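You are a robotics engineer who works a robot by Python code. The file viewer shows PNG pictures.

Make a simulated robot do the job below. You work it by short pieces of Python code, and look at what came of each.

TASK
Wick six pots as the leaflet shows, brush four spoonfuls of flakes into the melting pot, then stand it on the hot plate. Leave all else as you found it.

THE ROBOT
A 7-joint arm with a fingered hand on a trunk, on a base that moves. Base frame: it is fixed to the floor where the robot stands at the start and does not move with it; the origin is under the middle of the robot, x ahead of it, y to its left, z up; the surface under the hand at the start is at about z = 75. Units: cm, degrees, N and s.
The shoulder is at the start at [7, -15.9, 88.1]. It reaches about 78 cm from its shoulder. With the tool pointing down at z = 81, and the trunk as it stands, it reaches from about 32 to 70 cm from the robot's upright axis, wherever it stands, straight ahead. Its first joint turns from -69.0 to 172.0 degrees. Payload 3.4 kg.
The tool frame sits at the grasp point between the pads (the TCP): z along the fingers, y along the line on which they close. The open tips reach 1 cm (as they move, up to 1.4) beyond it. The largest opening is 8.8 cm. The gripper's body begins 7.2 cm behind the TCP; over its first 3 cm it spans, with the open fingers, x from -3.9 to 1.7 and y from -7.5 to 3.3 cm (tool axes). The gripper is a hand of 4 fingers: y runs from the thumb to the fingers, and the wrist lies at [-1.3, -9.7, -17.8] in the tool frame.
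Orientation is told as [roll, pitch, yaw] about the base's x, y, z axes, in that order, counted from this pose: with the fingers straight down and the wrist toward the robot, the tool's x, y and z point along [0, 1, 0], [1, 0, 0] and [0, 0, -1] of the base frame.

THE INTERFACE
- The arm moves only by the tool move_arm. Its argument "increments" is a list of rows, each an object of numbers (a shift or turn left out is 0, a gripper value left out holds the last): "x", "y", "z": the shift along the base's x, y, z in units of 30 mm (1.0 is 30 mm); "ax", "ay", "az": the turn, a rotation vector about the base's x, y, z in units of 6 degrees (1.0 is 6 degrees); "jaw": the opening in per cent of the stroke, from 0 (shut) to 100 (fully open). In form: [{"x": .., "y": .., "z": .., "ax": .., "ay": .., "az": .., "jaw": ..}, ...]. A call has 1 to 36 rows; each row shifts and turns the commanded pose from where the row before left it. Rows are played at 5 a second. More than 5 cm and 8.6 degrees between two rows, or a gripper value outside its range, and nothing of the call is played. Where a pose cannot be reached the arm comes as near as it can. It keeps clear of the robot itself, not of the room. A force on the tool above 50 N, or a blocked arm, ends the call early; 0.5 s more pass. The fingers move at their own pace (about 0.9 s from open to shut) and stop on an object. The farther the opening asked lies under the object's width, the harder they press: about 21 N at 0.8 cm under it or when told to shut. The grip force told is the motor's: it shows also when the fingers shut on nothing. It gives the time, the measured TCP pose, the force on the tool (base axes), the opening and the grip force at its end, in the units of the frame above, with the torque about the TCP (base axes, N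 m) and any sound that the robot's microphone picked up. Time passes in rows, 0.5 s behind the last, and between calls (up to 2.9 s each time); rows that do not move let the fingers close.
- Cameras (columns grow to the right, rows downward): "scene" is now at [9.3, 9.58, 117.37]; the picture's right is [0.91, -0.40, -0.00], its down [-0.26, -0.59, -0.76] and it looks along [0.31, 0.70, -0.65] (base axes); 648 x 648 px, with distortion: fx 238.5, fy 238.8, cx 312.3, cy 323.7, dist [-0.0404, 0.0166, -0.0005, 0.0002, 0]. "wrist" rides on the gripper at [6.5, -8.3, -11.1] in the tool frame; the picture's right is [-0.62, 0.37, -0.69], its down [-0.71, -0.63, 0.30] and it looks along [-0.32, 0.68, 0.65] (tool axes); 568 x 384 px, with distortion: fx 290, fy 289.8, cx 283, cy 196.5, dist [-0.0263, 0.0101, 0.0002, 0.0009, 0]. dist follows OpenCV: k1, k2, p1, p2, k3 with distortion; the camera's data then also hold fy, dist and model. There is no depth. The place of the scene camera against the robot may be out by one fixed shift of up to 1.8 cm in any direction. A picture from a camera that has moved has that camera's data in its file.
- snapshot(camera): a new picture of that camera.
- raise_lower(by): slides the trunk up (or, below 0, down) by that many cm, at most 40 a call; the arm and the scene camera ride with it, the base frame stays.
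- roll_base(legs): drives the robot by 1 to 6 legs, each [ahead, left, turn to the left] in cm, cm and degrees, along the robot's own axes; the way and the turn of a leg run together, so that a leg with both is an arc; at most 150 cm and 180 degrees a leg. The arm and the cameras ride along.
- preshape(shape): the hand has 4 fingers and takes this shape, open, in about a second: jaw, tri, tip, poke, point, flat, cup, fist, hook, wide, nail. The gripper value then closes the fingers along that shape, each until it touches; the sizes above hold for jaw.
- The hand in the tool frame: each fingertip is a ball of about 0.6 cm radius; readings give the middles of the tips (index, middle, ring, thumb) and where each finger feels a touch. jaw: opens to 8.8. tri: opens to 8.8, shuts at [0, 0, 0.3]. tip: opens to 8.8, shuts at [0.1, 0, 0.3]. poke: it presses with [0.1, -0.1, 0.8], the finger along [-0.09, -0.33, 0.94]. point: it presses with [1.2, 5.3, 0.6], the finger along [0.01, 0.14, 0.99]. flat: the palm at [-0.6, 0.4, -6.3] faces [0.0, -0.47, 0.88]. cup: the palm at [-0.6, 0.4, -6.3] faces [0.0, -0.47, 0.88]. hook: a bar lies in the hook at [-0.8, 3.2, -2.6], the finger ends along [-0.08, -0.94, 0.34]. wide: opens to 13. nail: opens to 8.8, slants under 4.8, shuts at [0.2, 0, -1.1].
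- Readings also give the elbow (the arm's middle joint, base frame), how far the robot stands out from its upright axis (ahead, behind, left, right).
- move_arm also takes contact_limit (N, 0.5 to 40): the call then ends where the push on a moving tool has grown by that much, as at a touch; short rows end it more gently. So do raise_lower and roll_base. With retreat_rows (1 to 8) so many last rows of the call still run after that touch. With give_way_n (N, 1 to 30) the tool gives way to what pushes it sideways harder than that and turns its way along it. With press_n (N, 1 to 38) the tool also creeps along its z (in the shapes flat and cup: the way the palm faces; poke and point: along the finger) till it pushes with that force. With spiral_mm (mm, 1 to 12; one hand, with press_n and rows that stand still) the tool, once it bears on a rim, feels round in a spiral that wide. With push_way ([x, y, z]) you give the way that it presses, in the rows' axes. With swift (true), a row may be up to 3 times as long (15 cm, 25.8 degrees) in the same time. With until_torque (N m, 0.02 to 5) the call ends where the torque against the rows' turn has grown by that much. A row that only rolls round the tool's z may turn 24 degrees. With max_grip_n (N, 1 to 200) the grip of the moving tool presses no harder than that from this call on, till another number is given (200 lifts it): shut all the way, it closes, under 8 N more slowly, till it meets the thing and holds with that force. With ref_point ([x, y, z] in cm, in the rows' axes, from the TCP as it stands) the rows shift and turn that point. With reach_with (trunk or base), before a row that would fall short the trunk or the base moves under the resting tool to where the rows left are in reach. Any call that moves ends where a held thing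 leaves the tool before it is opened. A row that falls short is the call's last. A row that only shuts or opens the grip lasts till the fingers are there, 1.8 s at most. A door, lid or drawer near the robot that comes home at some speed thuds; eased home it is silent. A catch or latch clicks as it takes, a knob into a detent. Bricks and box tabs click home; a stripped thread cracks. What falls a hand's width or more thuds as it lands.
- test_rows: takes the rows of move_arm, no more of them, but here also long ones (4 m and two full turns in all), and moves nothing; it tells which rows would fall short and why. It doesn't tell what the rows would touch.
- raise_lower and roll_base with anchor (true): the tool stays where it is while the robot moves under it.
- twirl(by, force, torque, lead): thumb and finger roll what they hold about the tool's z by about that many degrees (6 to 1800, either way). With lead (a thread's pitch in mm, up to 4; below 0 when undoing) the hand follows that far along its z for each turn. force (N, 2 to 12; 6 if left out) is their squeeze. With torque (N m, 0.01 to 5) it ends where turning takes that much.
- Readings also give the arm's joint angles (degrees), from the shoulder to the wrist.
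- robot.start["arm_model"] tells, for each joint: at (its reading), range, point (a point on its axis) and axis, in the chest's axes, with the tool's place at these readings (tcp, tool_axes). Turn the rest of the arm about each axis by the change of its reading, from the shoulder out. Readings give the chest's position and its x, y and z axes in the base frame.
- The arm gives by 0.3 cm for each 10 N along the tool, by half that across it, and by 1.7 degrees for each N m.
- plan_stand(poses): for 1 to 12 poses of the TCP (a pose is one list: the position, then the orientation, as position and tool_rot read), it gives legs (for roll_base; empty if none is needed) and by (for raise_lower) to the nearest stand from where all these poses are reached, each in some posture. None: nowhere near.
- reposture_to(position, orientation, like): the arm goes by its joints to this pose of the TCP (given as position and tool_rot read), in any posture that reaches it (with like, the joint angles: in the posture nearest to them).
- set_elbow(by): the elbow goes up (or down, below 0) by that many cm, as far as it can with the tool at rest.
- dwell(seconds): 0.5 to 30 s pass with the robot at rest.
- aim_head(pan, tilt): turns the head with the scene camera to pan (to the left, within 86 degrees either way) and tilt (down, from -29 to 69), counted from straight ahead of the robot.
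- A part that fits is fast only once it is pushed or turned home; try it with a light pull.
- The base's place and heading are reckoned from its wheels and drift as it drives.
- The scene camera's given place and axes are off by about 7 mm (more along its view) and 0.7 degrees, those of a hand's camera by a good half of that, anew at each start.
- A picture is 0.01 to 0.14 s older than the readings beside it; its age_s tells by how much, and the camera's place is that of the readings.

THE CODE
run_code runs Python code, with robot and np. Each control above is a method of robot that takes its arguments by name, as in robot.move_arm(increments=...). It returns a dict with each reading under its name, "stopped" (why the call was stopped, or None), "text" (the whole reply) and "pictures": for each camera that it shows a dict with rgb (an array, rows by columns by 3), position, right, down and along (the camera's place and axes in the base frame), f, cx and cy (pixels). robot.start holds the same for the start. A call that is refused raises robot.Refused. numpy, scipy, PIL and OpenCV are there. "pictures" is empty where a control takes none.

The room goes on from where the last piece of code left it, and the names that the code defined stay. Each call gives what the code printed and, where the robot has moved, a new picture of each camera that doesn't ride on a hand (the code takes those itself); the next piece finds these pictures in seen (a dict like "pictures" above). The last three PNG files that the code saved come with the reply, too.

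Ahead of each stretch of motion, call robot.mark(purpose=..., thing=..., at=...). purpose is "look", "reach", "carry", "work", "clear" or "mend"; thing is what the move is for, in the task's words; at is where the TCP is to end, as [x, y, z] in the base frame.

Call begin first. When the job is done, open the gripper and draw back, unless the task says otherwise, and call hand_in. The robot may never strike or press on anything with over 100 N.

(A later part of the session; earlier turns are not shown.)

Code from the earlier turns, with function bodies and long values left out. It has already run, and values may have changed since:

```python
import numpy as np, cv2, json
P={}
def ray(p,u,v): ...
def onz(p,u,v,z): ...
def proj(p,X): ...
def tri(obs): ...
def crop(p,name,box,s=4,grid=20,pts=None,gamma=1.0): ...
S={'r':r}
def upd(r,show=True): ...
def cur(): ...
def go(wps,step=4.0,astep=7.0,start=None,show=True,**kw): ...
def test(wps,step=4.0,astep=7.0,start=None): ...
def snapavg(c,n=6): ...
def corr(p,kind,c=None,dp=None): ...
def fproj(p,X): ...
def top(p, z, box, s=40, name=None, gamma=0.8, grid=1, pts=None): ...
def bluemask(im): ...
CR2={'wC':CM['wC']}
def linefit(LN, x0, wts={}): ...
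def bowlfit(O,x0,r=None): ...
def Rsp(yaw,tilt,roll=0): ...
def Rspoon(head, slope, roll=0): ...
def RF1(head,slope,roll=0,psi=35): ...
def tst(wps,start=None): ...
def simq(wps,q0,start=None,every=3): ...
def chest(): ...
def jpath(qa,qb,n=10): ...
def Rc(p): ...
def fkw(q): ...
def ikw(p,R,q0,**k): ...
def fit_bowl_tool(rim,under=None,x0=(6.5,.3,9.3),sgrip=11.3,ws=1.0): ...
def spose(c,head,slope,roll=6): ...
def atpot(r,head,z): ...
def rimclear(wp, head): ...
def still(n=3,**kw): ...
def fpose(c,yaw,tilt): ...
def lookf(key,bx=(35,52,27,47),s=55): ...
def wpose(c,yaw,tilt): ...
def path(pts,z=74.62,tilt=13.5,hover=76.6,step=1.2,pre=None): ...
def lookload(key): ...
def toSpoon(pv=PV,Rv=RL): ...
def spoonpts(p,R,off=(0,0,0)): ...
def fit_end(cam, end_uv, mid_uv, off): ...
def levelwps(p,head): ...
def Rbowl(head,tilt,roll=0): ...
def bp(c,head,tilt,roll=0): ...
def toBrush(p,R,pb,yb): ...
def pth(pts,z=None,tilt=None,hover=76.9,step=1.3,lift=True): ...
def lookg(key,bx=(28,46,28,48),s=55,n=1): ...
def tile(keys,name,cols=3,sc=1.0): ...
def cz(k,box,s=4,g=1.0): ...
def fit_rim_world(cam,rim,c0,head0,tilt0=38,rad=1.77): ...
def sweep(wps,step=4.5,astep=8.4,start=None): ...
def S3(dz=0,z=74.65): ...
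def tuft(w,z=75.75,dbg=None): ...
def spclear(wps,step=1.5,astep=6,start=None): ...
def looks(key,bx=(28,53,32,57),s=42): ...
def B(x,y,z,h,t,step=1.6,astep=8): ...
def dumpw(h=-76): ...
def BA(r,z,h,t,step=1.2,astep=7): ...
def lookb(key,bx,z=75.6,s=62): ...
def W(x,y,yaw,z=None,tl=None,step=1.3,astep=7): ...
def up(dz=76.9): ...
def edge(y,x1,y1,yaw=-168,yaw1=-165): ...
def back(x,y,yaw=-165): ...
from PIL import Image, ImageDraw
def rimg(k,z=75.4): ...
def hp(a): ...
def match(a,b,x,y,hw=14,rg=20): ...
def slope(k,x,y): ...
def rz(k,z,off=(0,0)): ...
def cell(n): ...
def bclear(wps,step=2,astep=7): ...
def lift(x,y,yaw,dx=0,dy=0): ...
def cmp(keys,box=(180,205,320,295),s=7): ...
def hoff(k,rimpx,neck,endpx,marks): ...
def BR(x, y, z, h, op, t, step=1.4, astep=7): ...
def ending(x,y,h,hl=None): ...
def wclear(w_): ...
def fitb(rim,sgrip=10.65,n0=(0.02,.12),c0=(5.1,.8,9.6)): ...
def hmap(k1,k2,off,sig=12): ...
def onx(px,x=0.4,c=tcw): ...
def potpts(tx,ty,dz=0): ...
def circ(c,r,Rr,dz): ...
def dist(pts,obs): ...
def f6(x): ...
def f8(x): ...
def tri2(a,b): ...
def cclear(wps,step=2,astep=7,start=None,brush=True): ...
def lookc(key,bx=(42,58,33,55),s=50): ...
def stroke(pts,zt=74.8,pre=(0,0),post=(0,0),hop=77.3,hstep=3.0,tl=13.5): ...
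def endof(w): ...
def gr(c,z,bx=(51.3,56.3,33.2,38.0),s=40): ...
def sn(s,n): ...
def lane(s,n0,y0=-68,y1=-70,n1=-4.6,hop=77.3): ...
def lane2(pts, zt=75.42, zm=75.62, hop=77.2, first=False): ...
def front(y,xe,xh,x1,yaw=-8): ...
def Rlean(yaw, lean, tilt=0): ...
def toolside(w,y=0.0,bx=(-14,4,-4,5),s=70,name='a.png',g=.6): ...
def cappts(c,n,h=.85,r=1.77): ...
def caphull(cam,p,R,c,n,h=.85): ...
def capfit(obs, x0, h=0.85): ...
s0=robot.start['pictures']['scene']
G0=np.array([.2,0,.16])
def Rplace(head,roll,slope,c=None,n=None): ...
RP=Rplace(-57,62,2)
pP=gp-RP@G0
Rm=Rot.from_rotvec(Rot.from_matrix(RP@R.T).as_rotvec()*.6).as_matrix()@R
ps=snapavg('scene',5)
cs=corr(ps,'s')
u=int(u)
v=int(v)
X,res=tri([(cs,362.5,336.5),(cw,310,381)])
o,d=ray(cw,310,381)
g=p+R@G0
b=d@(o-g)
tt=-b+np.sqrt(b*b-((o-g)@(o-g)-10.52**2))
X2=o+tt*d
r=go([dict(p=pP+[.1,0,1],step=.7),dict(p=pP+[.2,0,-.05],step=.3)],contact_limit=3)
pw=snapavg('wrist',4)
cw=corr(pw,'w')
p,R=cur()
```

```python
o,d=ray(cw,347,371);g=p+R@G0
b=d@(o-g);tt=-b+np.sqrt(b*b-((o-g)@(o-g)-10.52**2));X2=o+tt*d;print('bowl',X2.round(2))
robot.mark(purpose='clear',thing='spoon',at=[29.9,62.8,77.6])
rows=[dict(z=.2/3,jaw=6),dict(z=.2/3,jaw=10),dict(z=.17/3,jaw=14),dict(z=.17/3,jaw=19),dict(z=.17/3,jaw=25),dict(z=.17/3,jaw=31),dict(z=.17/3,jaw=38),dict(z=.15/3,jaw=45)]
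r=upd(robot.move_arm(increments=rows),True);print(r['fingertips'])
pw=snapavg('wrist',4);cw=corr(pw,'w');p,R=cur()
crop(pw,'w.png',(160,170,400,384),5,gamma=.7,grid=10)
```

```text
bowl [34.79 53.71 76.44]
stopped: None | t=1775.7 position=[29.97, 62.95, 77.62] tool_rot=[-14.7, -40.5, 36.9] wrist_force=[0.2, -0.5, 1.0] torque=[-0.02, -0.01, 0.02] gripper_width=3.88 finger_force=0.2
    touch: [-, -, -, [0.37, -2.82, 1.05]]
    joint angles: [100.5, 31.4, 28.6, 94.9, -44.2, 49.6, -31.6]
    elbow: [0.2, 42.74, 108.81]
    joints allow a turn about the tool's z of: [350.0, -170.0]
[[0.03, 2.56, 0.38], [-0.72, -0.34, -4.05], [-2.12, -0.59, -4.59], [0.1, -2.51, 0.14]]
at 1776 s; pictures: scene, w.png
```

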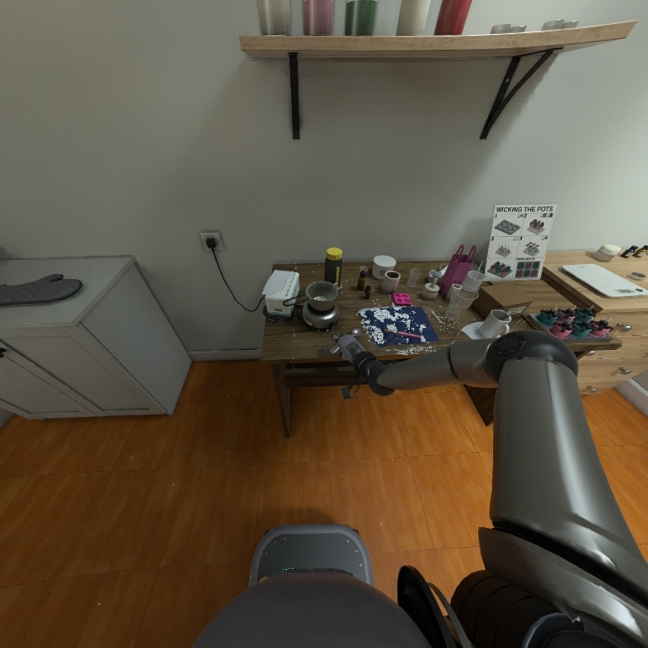

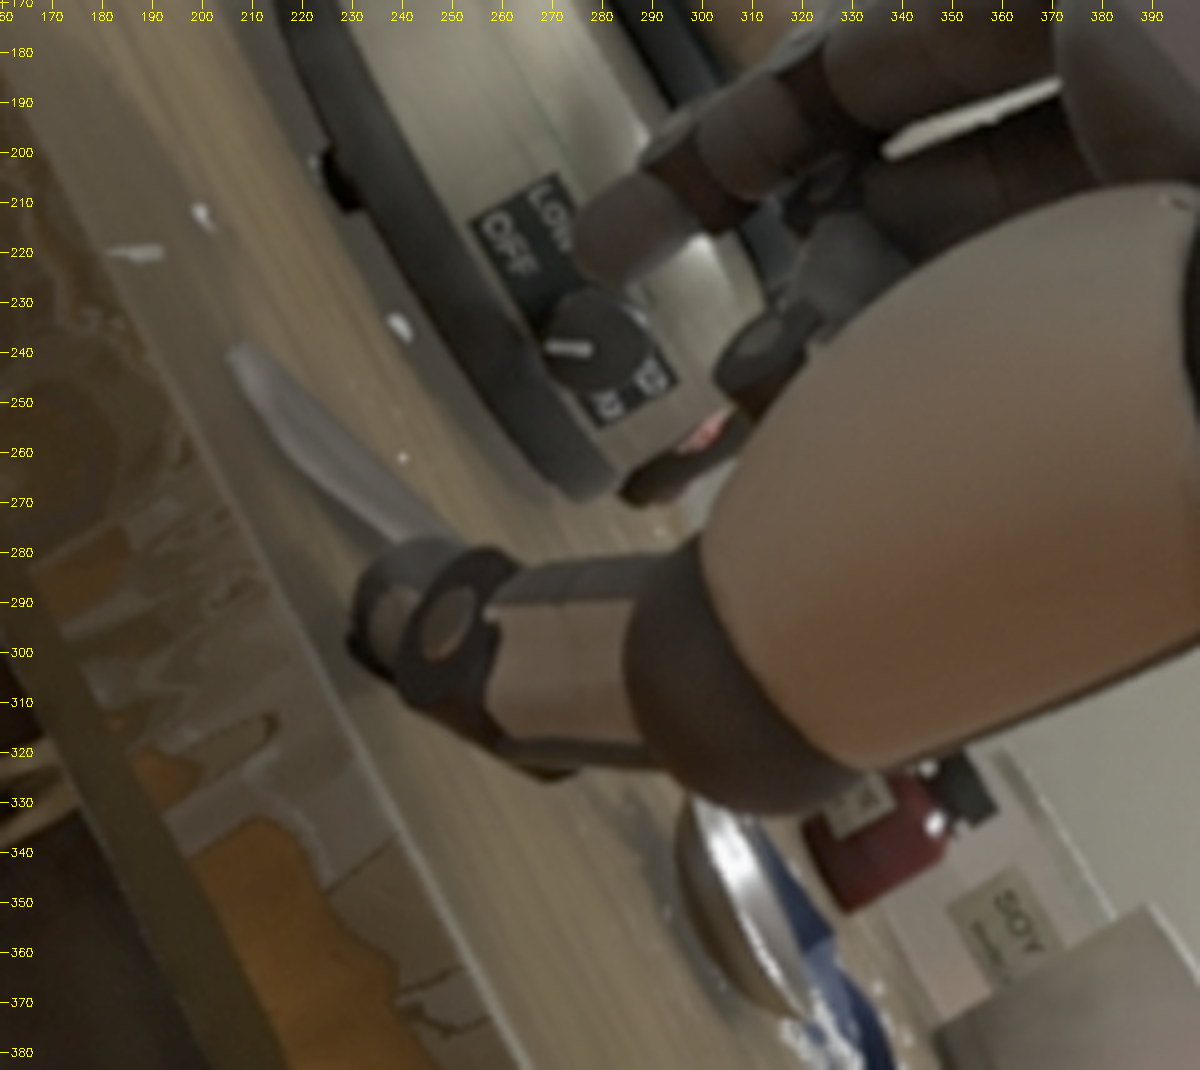

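```python
p,R=cur()
robot.mark(purpose='clear',thing='spoon',at=[13,57,88])
wps=[dict(p=p+[-.1,0,1.5],step=.75),dict(p=p+[-1.5,-.5,5],step=1.8),dict(p=[13,57,88],R=Rlean(25,-15),jaw=100,step=3)]
t=test(wps)
if 'every row' in t['text']: r=go(wps)
ps=snapavg('scene',8);pw=snapavg('wrist',5)
cs=corr(ps,'s');cw=corr(pw,'w')
crop(ps,'s.png',(255,240,465,375),6,gamma=.75)
crop(pw,'w.png',(0,0,568,384),2,gamma=.75)
top(cs,75.5,(22,56,30,84),22,'a.png',grid=2,pts=[(45.2,67.1),(32.82,52.14),(25.56,61.81),(37.5,77)]);
```

```text
12 every row is in reach
fingertips at the last pose, as now bent (base frame): [[15.3, 58.1, 88.4], [12.0, 55.8, 91.8], [12.2, 54.4, 92.3], [10.8, 56.0, 87.2]]
stopped: None | t=1778.7 position=[12.79, 56.94, 88.19] tool_rot=[0.0, -15.4, 24.9] wrist_force=[-0.3, -0.6, -1.8] torque=[-0.03, -0.01, 0.06] gripper_width=8.16 finger_force=0.0
    joint angles: [158.7, 40.8, -3.0, 138.5, -15.8, 21.8, -41.2]
    elbow: [-13.96, 38.0, 125.25]
    joints allow a turn about the tool's z of: [360.0, -210.0]
at 1781 s; pictures: scene, s.png, w.png, a.png
```

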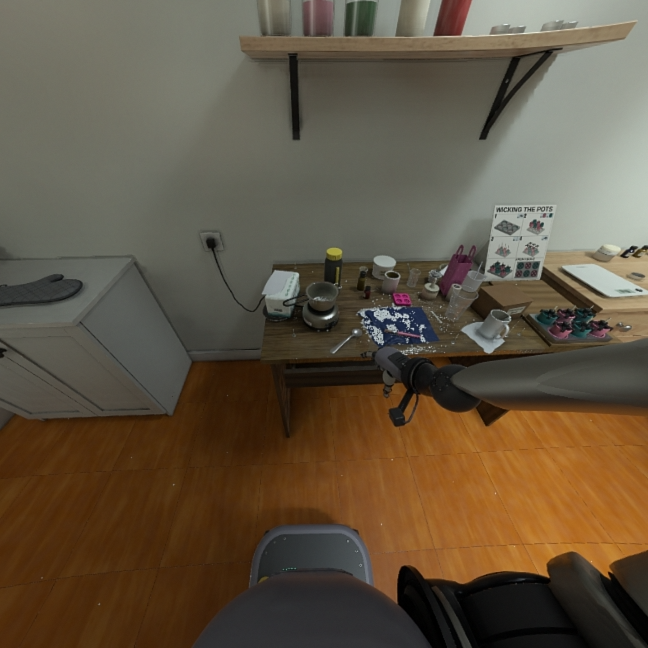

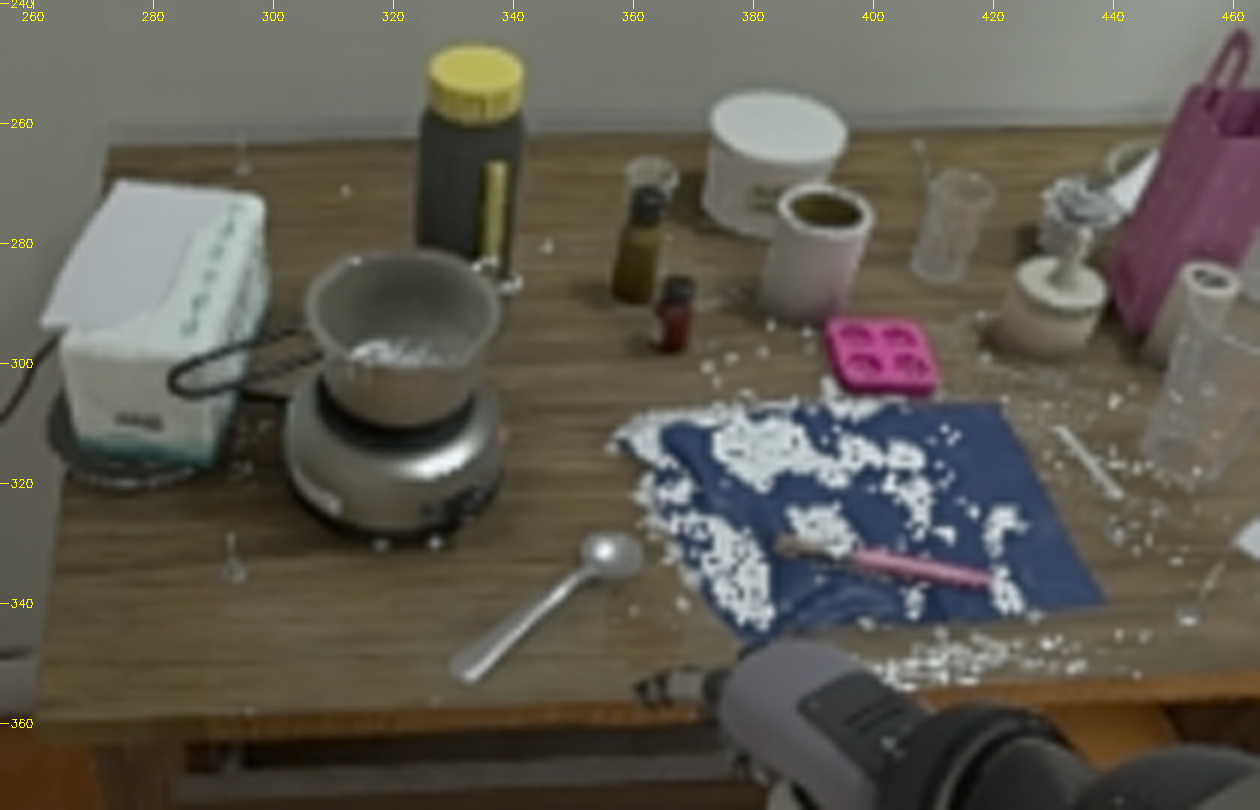

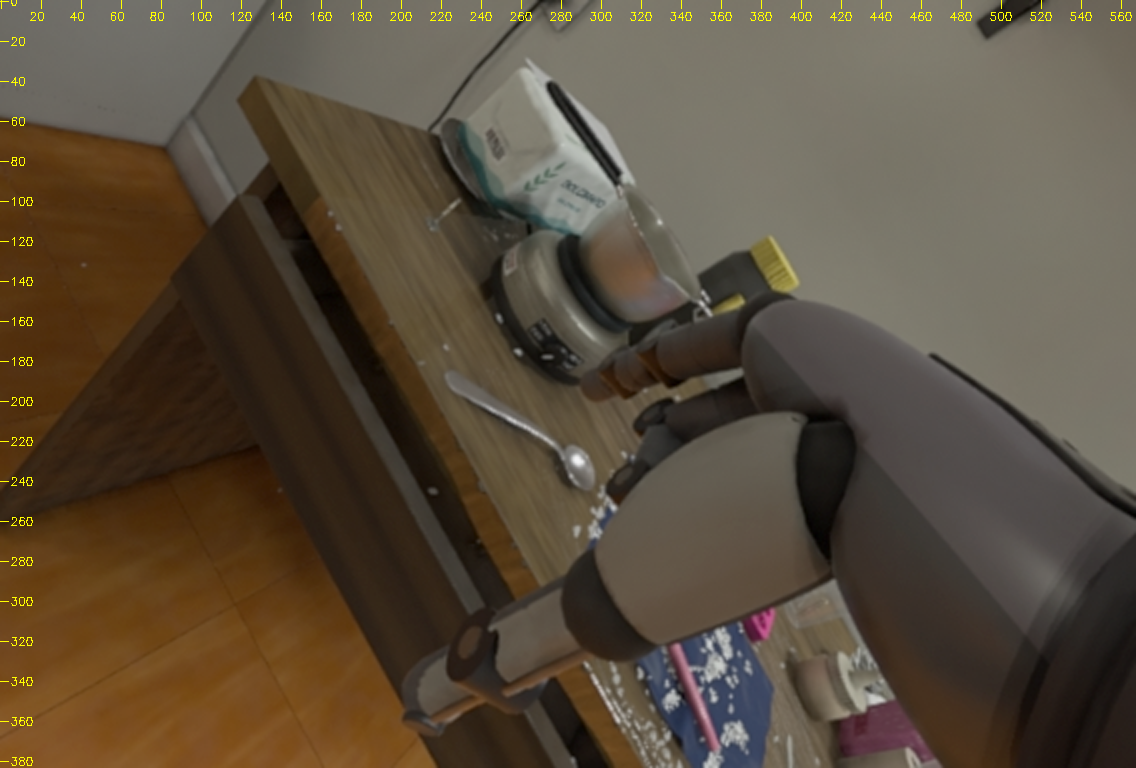

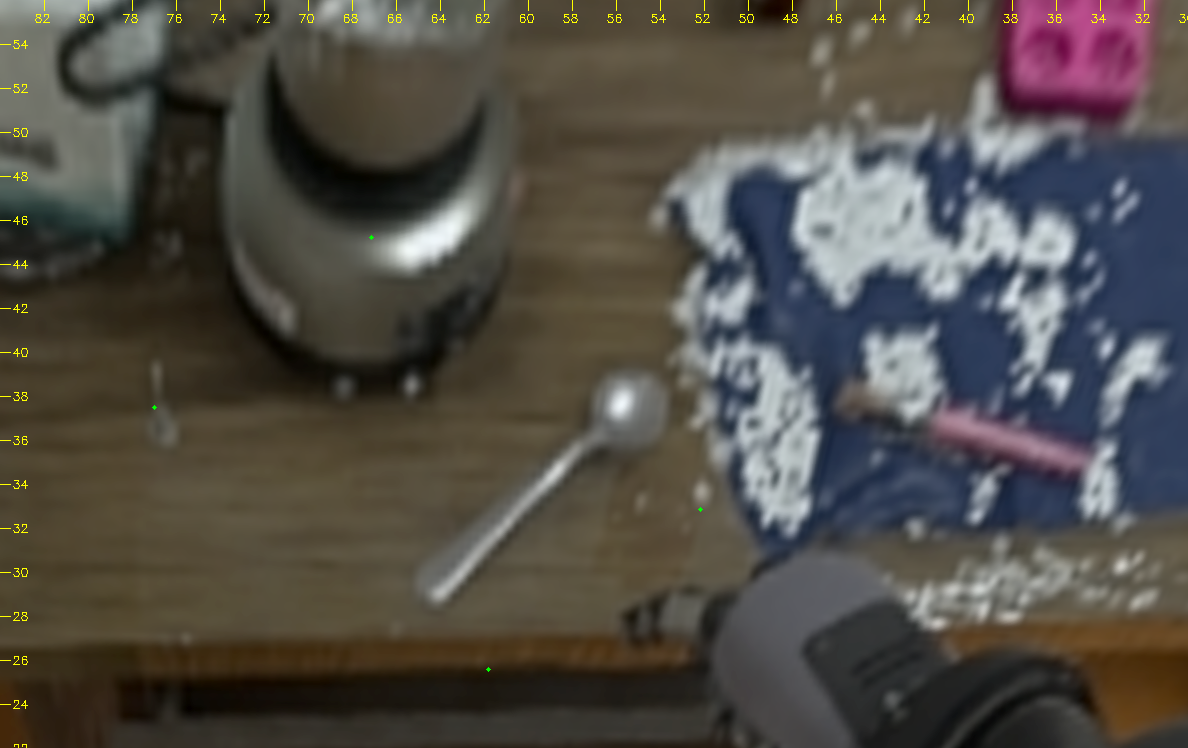

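```python
c0=corr(s0,'s')
A=top(c0,75.3,(22,54,14,86),17,None,grid=2);B=top(cs,75.3,(22,54,14,86),17,None,grid=2)
Image.fromarray(np.vstack([A,B])).save('a.png')
crop(pw,'w.png',(205,165,315,255),11,grid=10,gamma=.75)
crop(ps,'s.png',(322,320,372,362),22,grid=5,gamma=.75)
P['sZ']=ps;P['wZ']=pw;CR2['sZ']=cs;CR2['wZ']=cw
```

```text
at 1781 s; pictures: a.png, w.png, s.png
```

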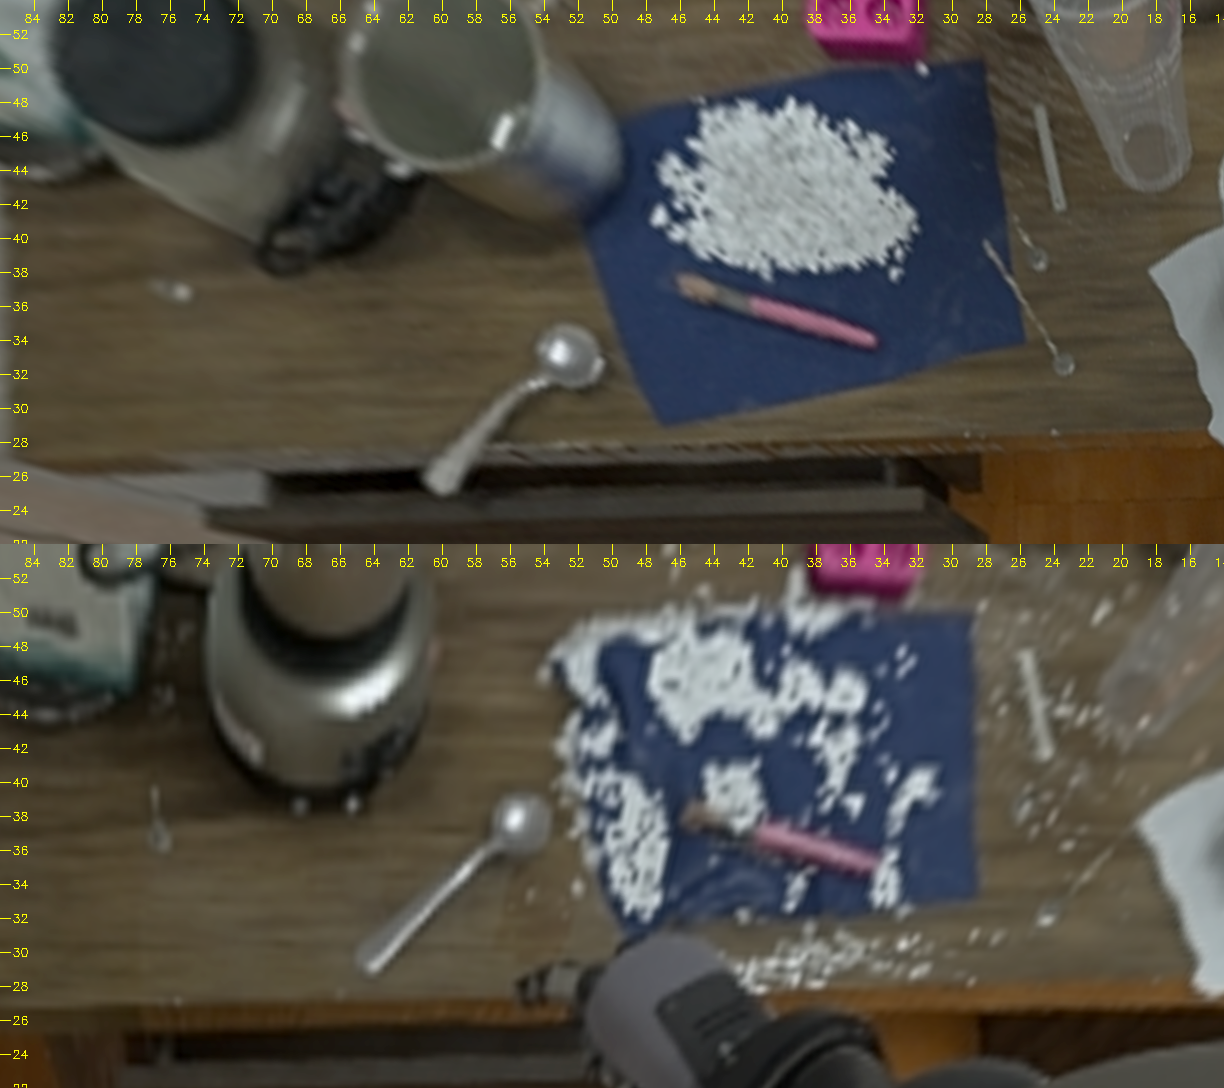

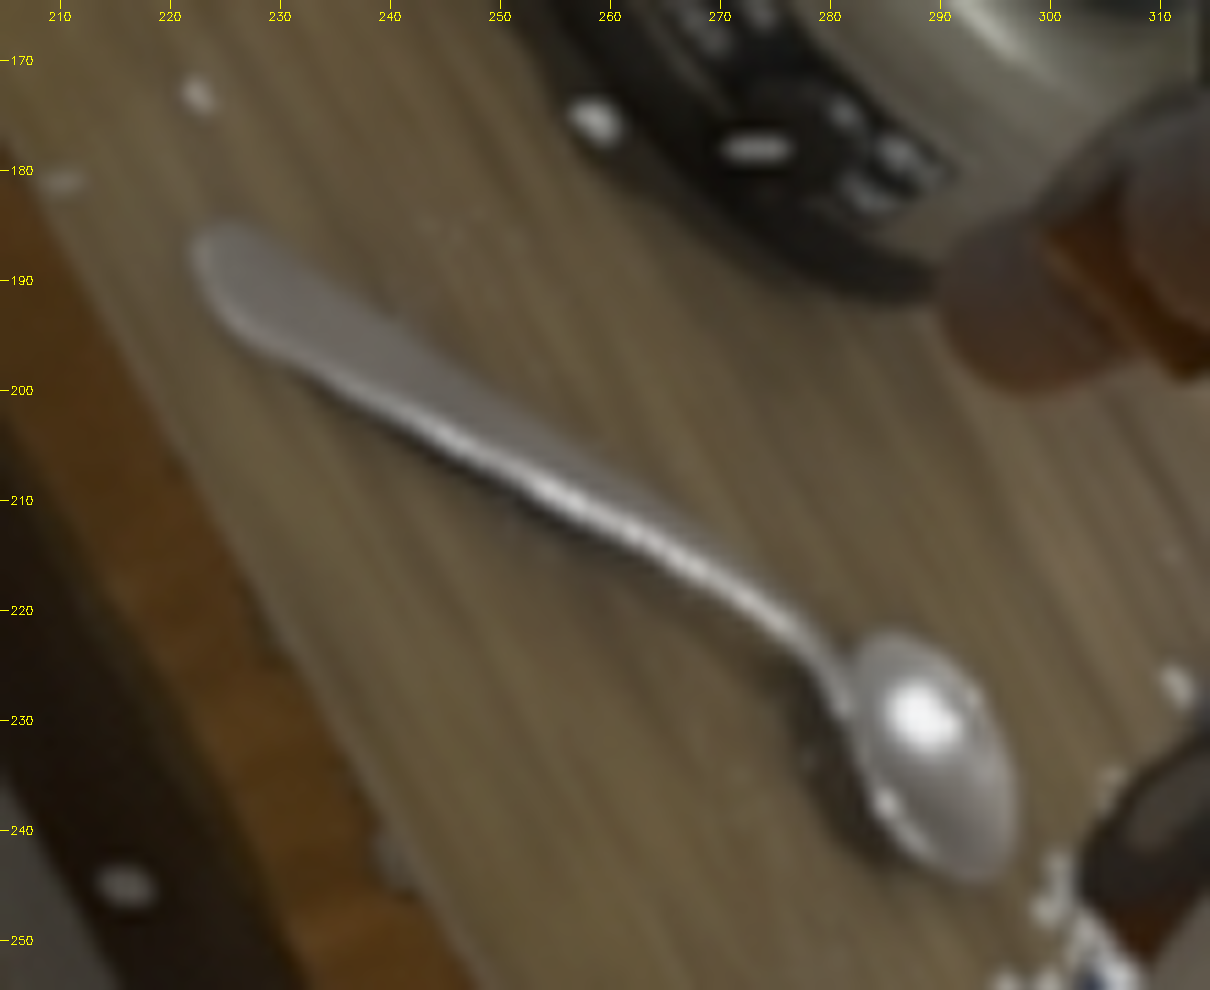

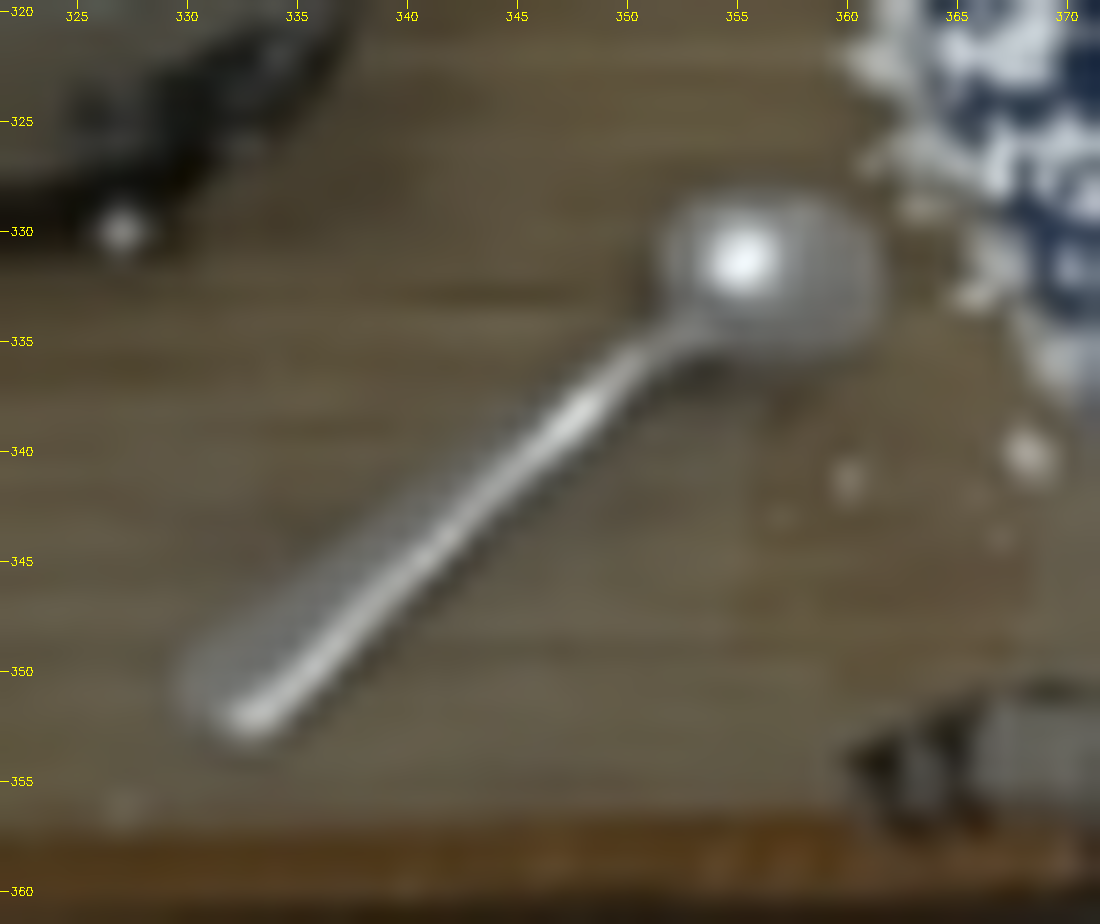

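```python
Bw,res=tri([(cs,356.5,332),(cw,289.3,233.3)]);print('bowl',Bw.round(2),res)
Ew,res=tri([(cs,330.7,352.6),(cw,222.6,186.5)]);print('end',Ew.round(2),res)
ax=(Bw-Ew);ax[2]=0;L=np.linalg.norm(ax);ax/=L;h=np.array([-ax[1],ax[0],0]);print('L',L,'head',np.degrees(np.arctan2(ax[1],ax[0])))
for uv in((228,191.5),(240,198.5),(250,204.5),(260,210.5),(270,217),(277,222),(281,228)):
    o,d=ray(cw,*uv);X=o+d*((Ew-o)@h)/(d@h);print('s %.1f z %.2f'%((X-Ew)@ax,X[2]))
print('flake',tri([(cs,327,330),(cw,258.5,175.7)]),'knob',onz(cw,275,178,77.3),tri([(cs,332,324),(cw,276,178)]))
print('edge',[onz(cw,*uv,75).round(1) for uv in((208,182),(228,220),(247,252))])
```

```text
bowl [36.79 55.59 76.12] [array([ 0., -0.]), array([ 0., -0.])]
end [28.64 64.85 75.73] [array([-0.,  0.]), array([0.1, 0. ])]
L 12.338313593979386 head -48.65407980806984
s 1.0 z 75.60
s 2.8 z 75.85
s 4.4 z 76.04
s 6.1 z 76.24
s 7.9 z 76.38
s 9.3 z 76.41
s 10.7 z 75.99
flake (array([38.73, 65.34, 75.23]), [array([-0.1,  0.1]), array([0.3, 0.1])]) knob [39.06 63.76 77.3 ] (array([39.58, 63.69, 77.23]), [array([-0.2,  0.1]), array([0.4, 0.2])])
edge [array([27.5, 66.1, 75. ]), array([27.4, 60.9, 75. ]), array([27.7, 56.5, 75. ])]
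at 1781 s; pictures: none, as the robot has not moved
```

```python
robot.mark(purpose='mend',thing='spoon',at=[29.1,53.9,76.9])
r=upd(robot.preshape(shape='jaw'),False);ft=np.array(r['fingertips']);print(ft)
M=ft[1]
def tipw(q,yaw,**k):
    Rr=Rlean(yaw,5);return dict(p=np.array(q)-Rr@M,R=Rr,**k)
q0_=Ew+8*ax+2.1*h;q0_[2]=76.2
wps=[tipw(q0_+[-4,-1,8],38,step=3.5),tipw(q0_+[0,0,3.5],41,step=2),tipw(q0_,41.3,step=1.0)]
for w in wps[-1:]: print((w['p']+ft@w['R'].T).round(1))
t=test(wps)
if 'every row' in t['text']:
    r=go(wps)
pw=snapavg('wrist',4);cw=corr(pw,'w');p,R=cur()
print((p+np.array(r['fingertips'])@R.T).round(2))
crop(pw,'w.png',(140,120,440,384),4,gamma=.7,pts=fproj(cw,np.vstack([p+np.array(r['fingertips'])@R.T,[Bw,Ew]])))
```

```text
[[ 0.47  4.84  0.18]
 [-0.94  4.73  0.43]
 [-2.29  4.52  0.02]
 [ 0.06 -4.92  0.11]]
[[34.7 61.4 76.4]
 [35.5 60.2 76.2]
 [36.3 59.1 76.6]
 [27.6 54.7 77.4]]
13 every row is in reach
fingertips at the last pose, as now bent (base frame): [[34.9, 61.4, 76.4], [35.7, 60.2, 76.3], [36.5, 59.1, 76.5], [27.8, 54.5, 77.4]]
stopped: None | t=1785.4 position=[31.71, 57.93, 76.91] tool_rot=[0.1, 4.9, 41.2] wrist_force=[0.4, 0.0, -0.1] torque=[0.0, -0.04, 0.0] gripper_width=8.64 finger_force=0.1
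    joint angles: [105.6, 22.5, 28.9, 63.3, -13.7, -27.1, -49.3]
    elbow: [1.99, 46.43, 111.52]
    joints allow a turn about the tool's z of: [50.0, -30.0]
[[35.02 61.45 76.32]
 [36.12 60.51 76.2 ]
 [37.   59.48 76.47]
 [27.97 54.74 77.22]]
at 1786 s; pictures: scene, w.png
```

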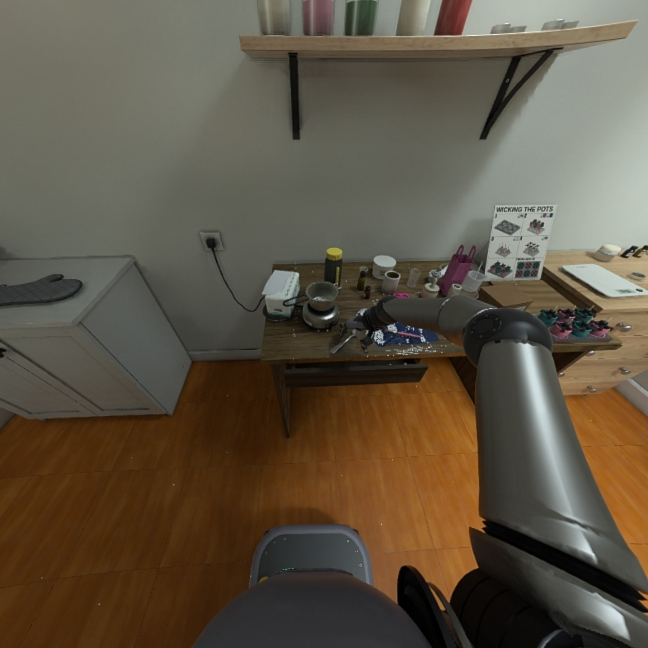

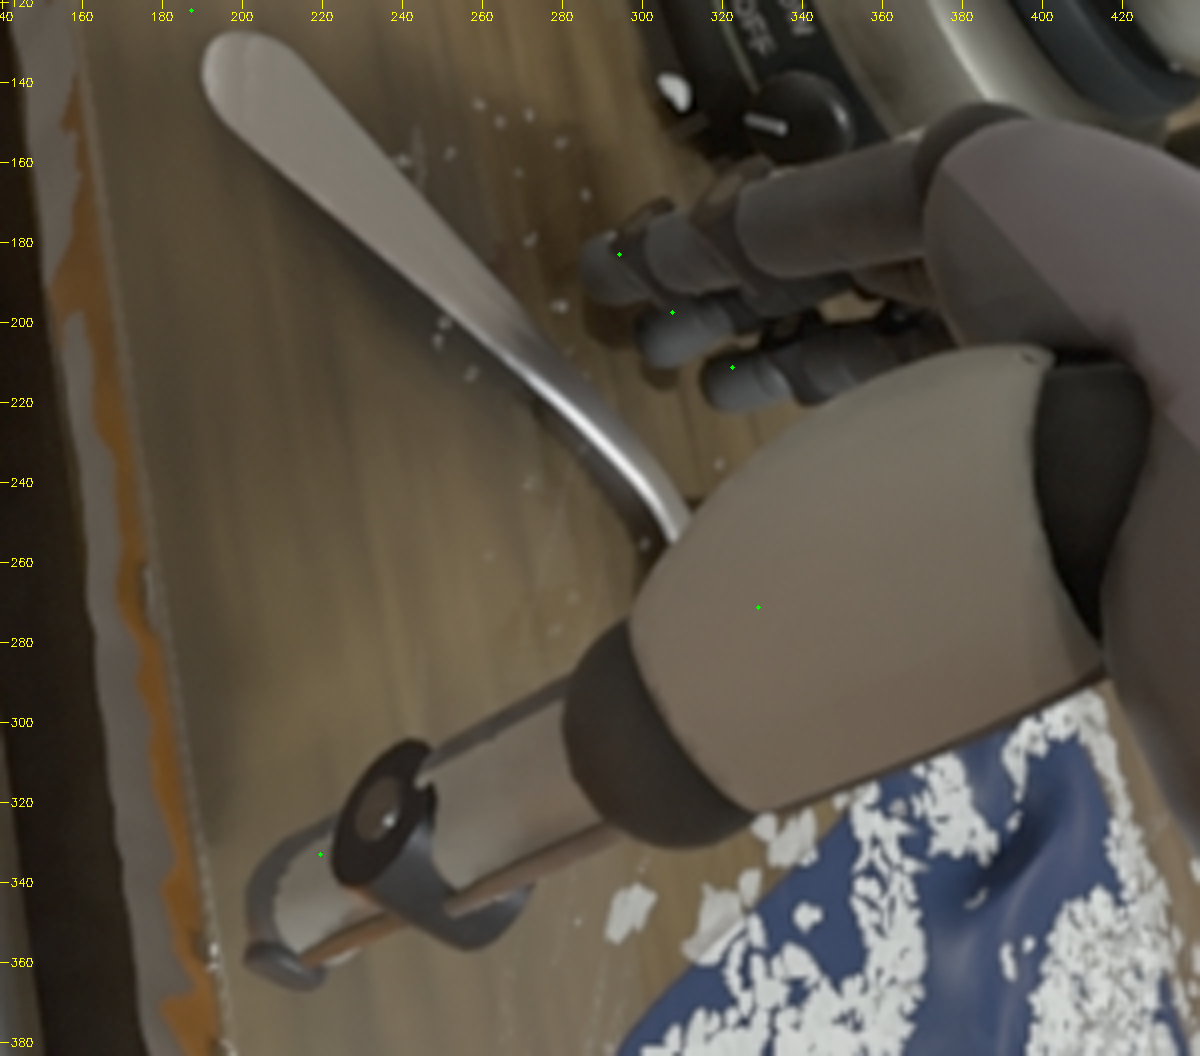

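```python
E2=onz(cw,194.5,130,75.35);N2=onz(cw,295,234,76.25);print(E2.round(2),N2.round(2),'edge',[onz(cw,*uv,75).round(1) for uv in((159,135),(175,255),(196,370))])
ft=np.array(S['r']['fingertips']);M=ft[1];qs=p+R@M
qe=np.array([32.55,57.45,76.1])
wps=[tipw(qs+(qe-qs)*.3,41,step=.5),tipw(qe,35.5,step=.4)]
t=test(wps)
if 'every row' in t['text']:
    r=go(wps,contact_limit=4)
pw=snapavg('wrist',4);cw=corr(pw,'w');p,R=cur()
print((p+np.array(r['fingertips'])@R.T).round(2))
crop(pw,'w.png',(140,60,460,384),3,gamma=.7)
```

```text
[29.19 64.66 75.35] [34.27 58.29 76.25] edge [array([27.4, 64.3, 75. ]), array([27.5, 58.2, 75. ]), array([27.7, 53. , 75. ])]
12 every row is in reach
fingertips at the last pose, as now bent (base frame): [[31.5, 58.5, 76.3], [32.4, 57.4, 76.2], [33.2, 56.3, 76.5], [23.7, 52.3, 77.2]]
stopped: None | t=1788.8 position=[27.84, 55.23, 76.85] tool_rot=[0.1, 5.0, 35.8] wrist_force=[0.2, -0.1, 0.9] torque=[-0.01, -0.03, -0.01] gripper_width=8.65 finger_force=0.0
    joint angles: [114.0, 27.3, 21.8, 79.3, -14.2, -17.2, -44.9]
    elbow: [0.28, 44.52, 114.72]
    joints allow a turn about the tool's z of: [50.0, -60.0]
[[31.46 58.42 76.25]
 [32.47 57.39 76.13]
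 [33.35 56.28 76.32]
 [23.82 52.41 77.17]]
at 1790 s; pictures: scene, w.png
```

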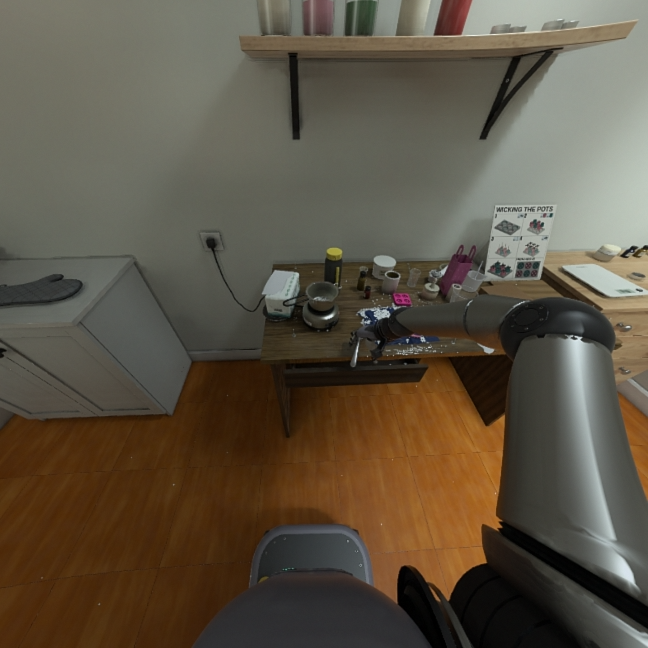

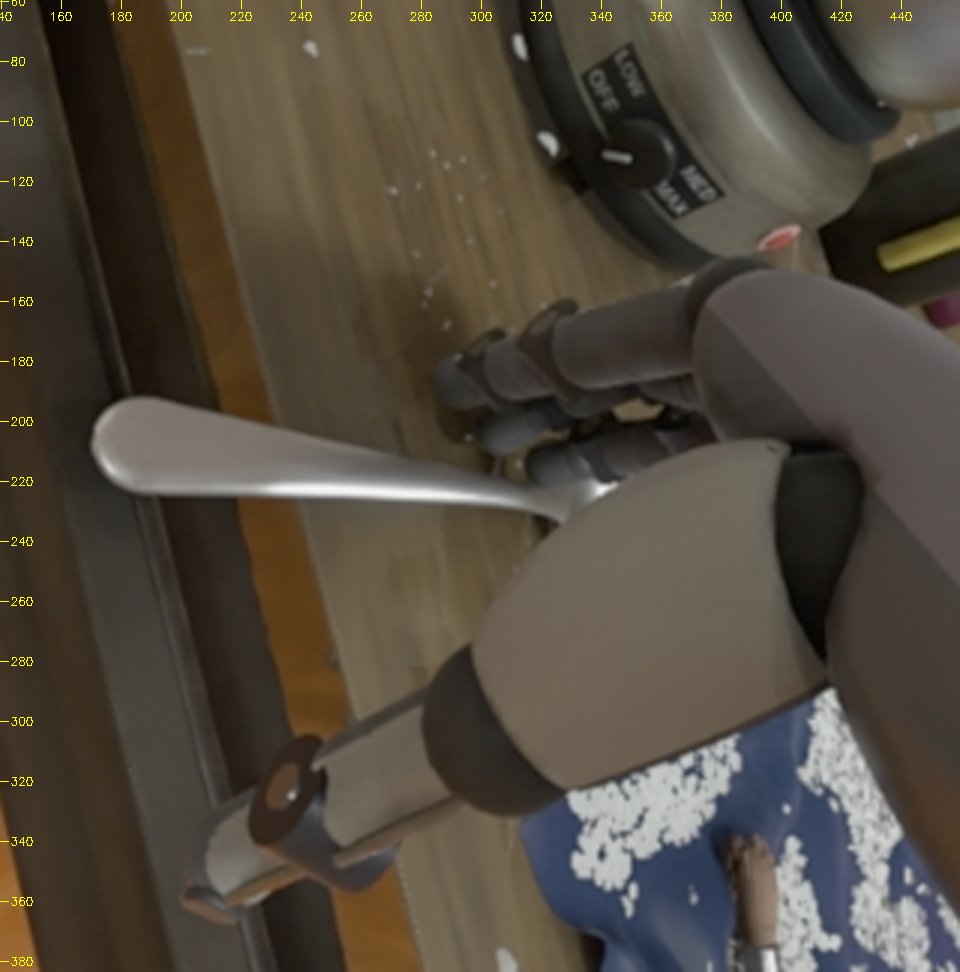

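```python
ps=snapavg('scene',6);cs=corr(ps,'s')
crop(ps,'s.png',(335,320,390,375),16,grid=5,gamma=.75)
E3,res=tri([(cs,353,366.5),(cw,171,207)]);print('end',E3.round(2),res)
for uv,z in (((235,213),75.1),((290,222),75.8),((320,226),76.1)): print(onz(cw,*uv,z).round(2))
ft=np.array(S['r']['fingertips']);ring=p+R@ft[2];print('ring',ring.round(2))
def cage(j,yaw,lean,zt,ringxy):
    Rr=Rlean(yaw,lean);rt=np.array([-2.3,.6+4.4*j/100,0]);q=np.array([*ringxy,0.])-Rr@rt;q[2]=zt
    return q,Rr
robot.mark(purpose='mend',thing='spoon',at=[31.0,56.8,76.4])
js=np.linspace(100,50,8)[1:]
wps=[]
for i,j in enumerate(js):
    f=(i+1)/len(js);q,Rr=cage(j,35.8-1*f,5-4*f,76.85-.1*f,ring[:2]);w=dict(p=q,R=Rr)
    wps.append(w)
jj=[100]+list(js)
for w,j in zip(wps,jj[:-1]): w['jaw']=j
wps.append(dict(jaw=50))
t=test(wps)
if 'every row' in t['text']: r=go(wps,max_grip_n=8)
pw=snapavg('wrist',4);cw=corr(pw,'w');p,R=cur()
print(r['fingertips']);print((p+np.array(r['fingertips'])@R.T).round(2))
crop(pw,'w.png',(100,100,420,384),3,gamma=.7)
```

```text
end [24.11 58.46 74.71] [array([-0.1, -0.1]), array([-0.7,  0.6])]
[27.48 57.57 75.1 ]
[30.78 56.33 75.8 ]
[33.09 55.59 76.1 ]
ring [33.35 56.28 76.32]
8 every row is in reach
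fingertips at the last pose, as now bent (base frame): [[33.4, 59.8, 76.5], [34.3, 58.7, 76.4], [35.2, 57.6, 76.8], [25.6, 53.7, 76.8]]
stopped: None | t=1796.3 position=[29.73, 56.46, 76.88] tool_rot=[-0.1, 1.2, 34.8] wrist_force=[-0.5, -1.7, 0.2] torque=[-0.02, -0.03, -0.03] gripper_width=4.42 finger_force=0.1
    joint angles: [110.9, 27.2, 25.2, 76.6, -13.6, -14.7, -45.6]
    elbow: [0.53, 44.52, 113.18]
    joints allow a turn about the tool's z of: [50.0, -50.0]
[[0.5, 2.72, 0.32], [-0.9, 2.81, 0.23], [-2.23, 2.74, -0.01], [0.01, -2.95, 0.36]]
[[31.67 58.42 76.5 ]
 [32.55 57.32 76.59]
 [33.25 56.19 76.84]
 [27.3  54.78 76.58]]
at 1797 s; pictures: scene, s.png, w.png
```

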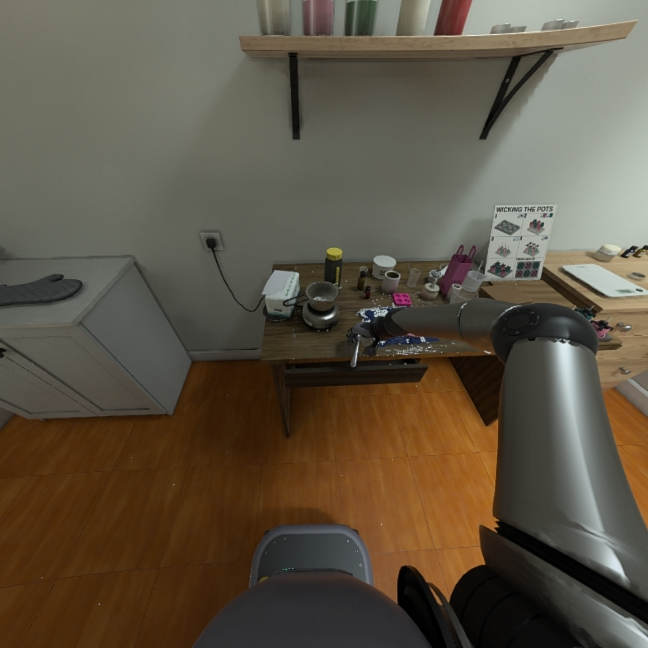

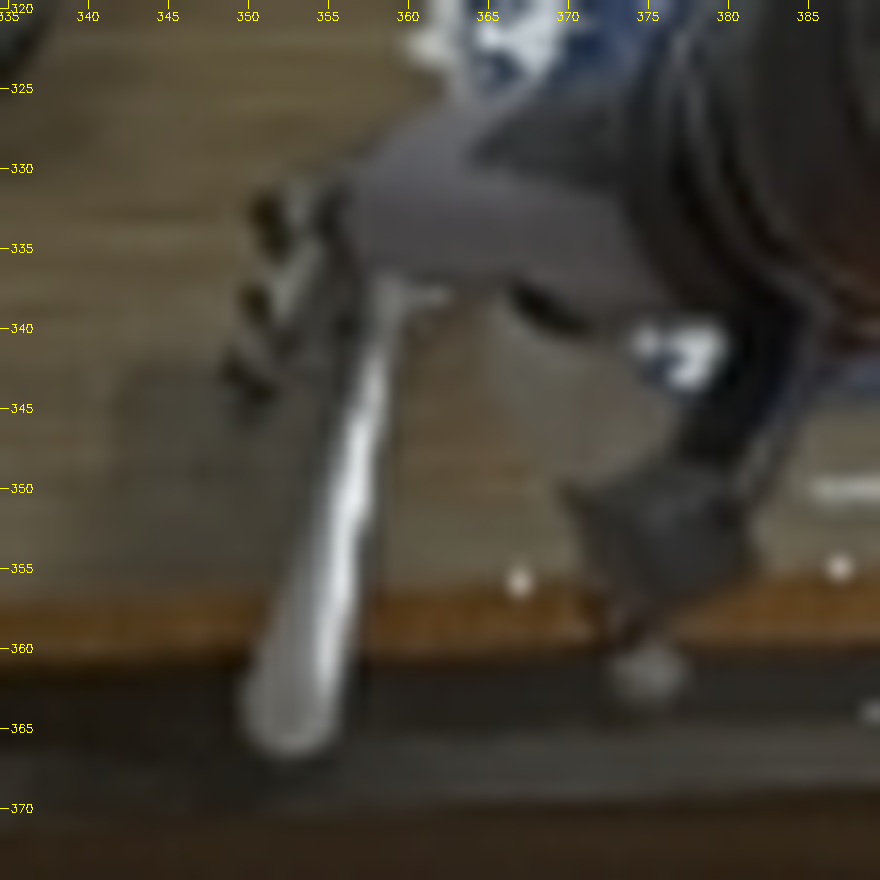

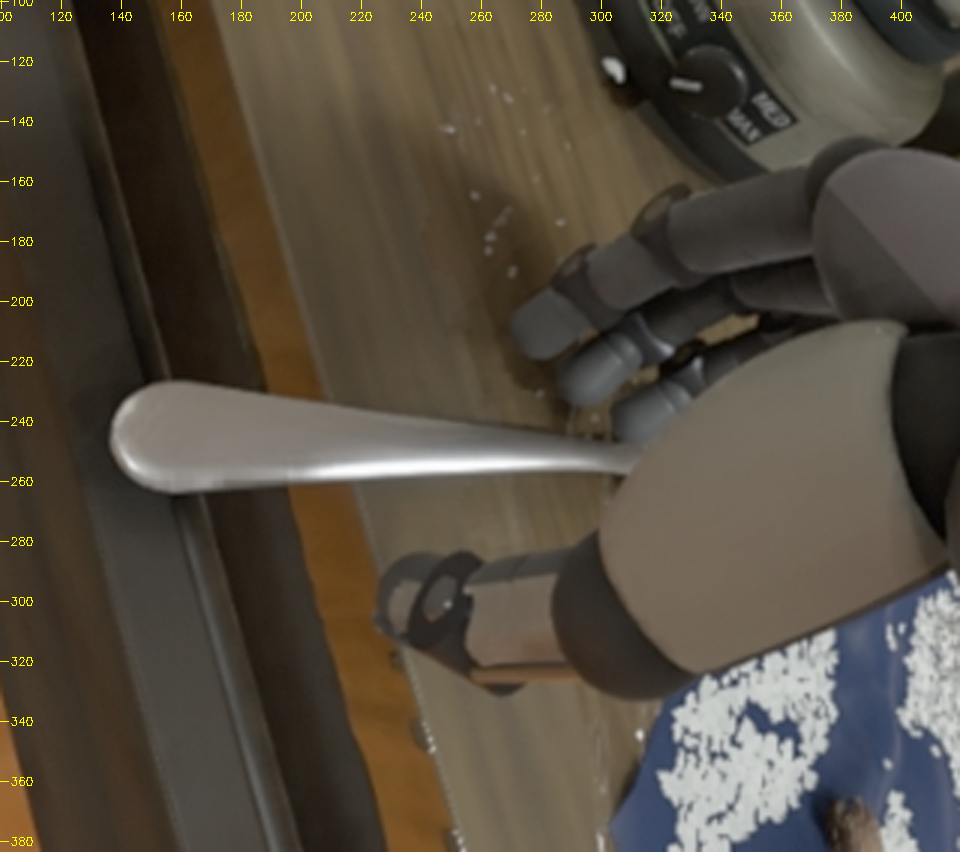

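```python
plan=[(50,34.8,76.5,(33.35,56.45)),(47,34.8,76.18,(33.4,56.55)),(43,34.5,76.15,(33.35,56.5)),(39,34,76.15,(33.3,56.4)),(35,33.6,76.17,(33.25,56.3)),(31,33.2,76.22,(33.2,56.25)),(27,32.8,76.29,(33.15,56.2)),(23,32.4,76.36,(33.1,56.15)),(19,32,76.43,(33.05,56.1)),(15,31.5,76.5,(33.0,56.05)),(11,31,76.55,(32.95,56.0))]
wps=[];prev=50
for j,yaw,zt,rg in plan:
    q,Rr=cage(j,yaw,0,zt,rg);wps.append(dict(p=q,R=Rr,jaw=prev));prev=j
wps.append(dict(jaw=prev))
t=test(wps)
if 'every row' in t['text']: r=go(wps,max_grip_n=4,contact_limit=5)
pw=snapavg('wrist',4);cw=corr(pw,'w');p,R=cur()
print(r['fingertips']);print((p+np.array(r['fingertips'])@R.T).round(2))
crop(pw,'w.png',(100,100,420,384),3,gamma=.7)
ps=snapavg('scene',6);cs=corr(ps,'s')
crop(ps,'s.png',(325,315,390,375),14,grid=5,gamma=.75)
```

```text
12 every row is in reach
fingertips at the last pose, as now bent (base frame): [[33.0, 59.4, 76.2], [33.7, 58.2, 76.2], [34.4, 57.0, 76.5], [28.3, 56.0, 76.2]]
stopped: None | t=1803.0 position=[30.85, 57.35, 76.59] tool_rot=[-0.1, -0.3, 31.1] wrist_force=[-0.6, -0.2, 2.5] torque=[-0.03, 0.02, 0.04] gripper_width=1.11 finger_force=2.9
    touch: [-, -, [-2.58, 1.08, 0.58], [-0.11, -1.2, 0.9]]
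    joint angles: [110.0, 24.5, 24.5, 75.0, -11.7, -11.6, -42.3]
    elbow: [1.26, 45.43, 112.96]
    joints allow a turn about the tool's z of: [50.0, -50.0]
[[0.45, 1.03, 0.21], [-0.89, 1.35, 0.29], [-2.25, 1.17, 0.04], [0.02, -0.99, 0.17]]
[[31.5  58.27 76.38]
 [32.47 57.29 76.31]
 [33.01 56.03 76.56]
 [29.99 56.86 76.41]]
at 1804 s; pictures: scene, w.png, s.png
```

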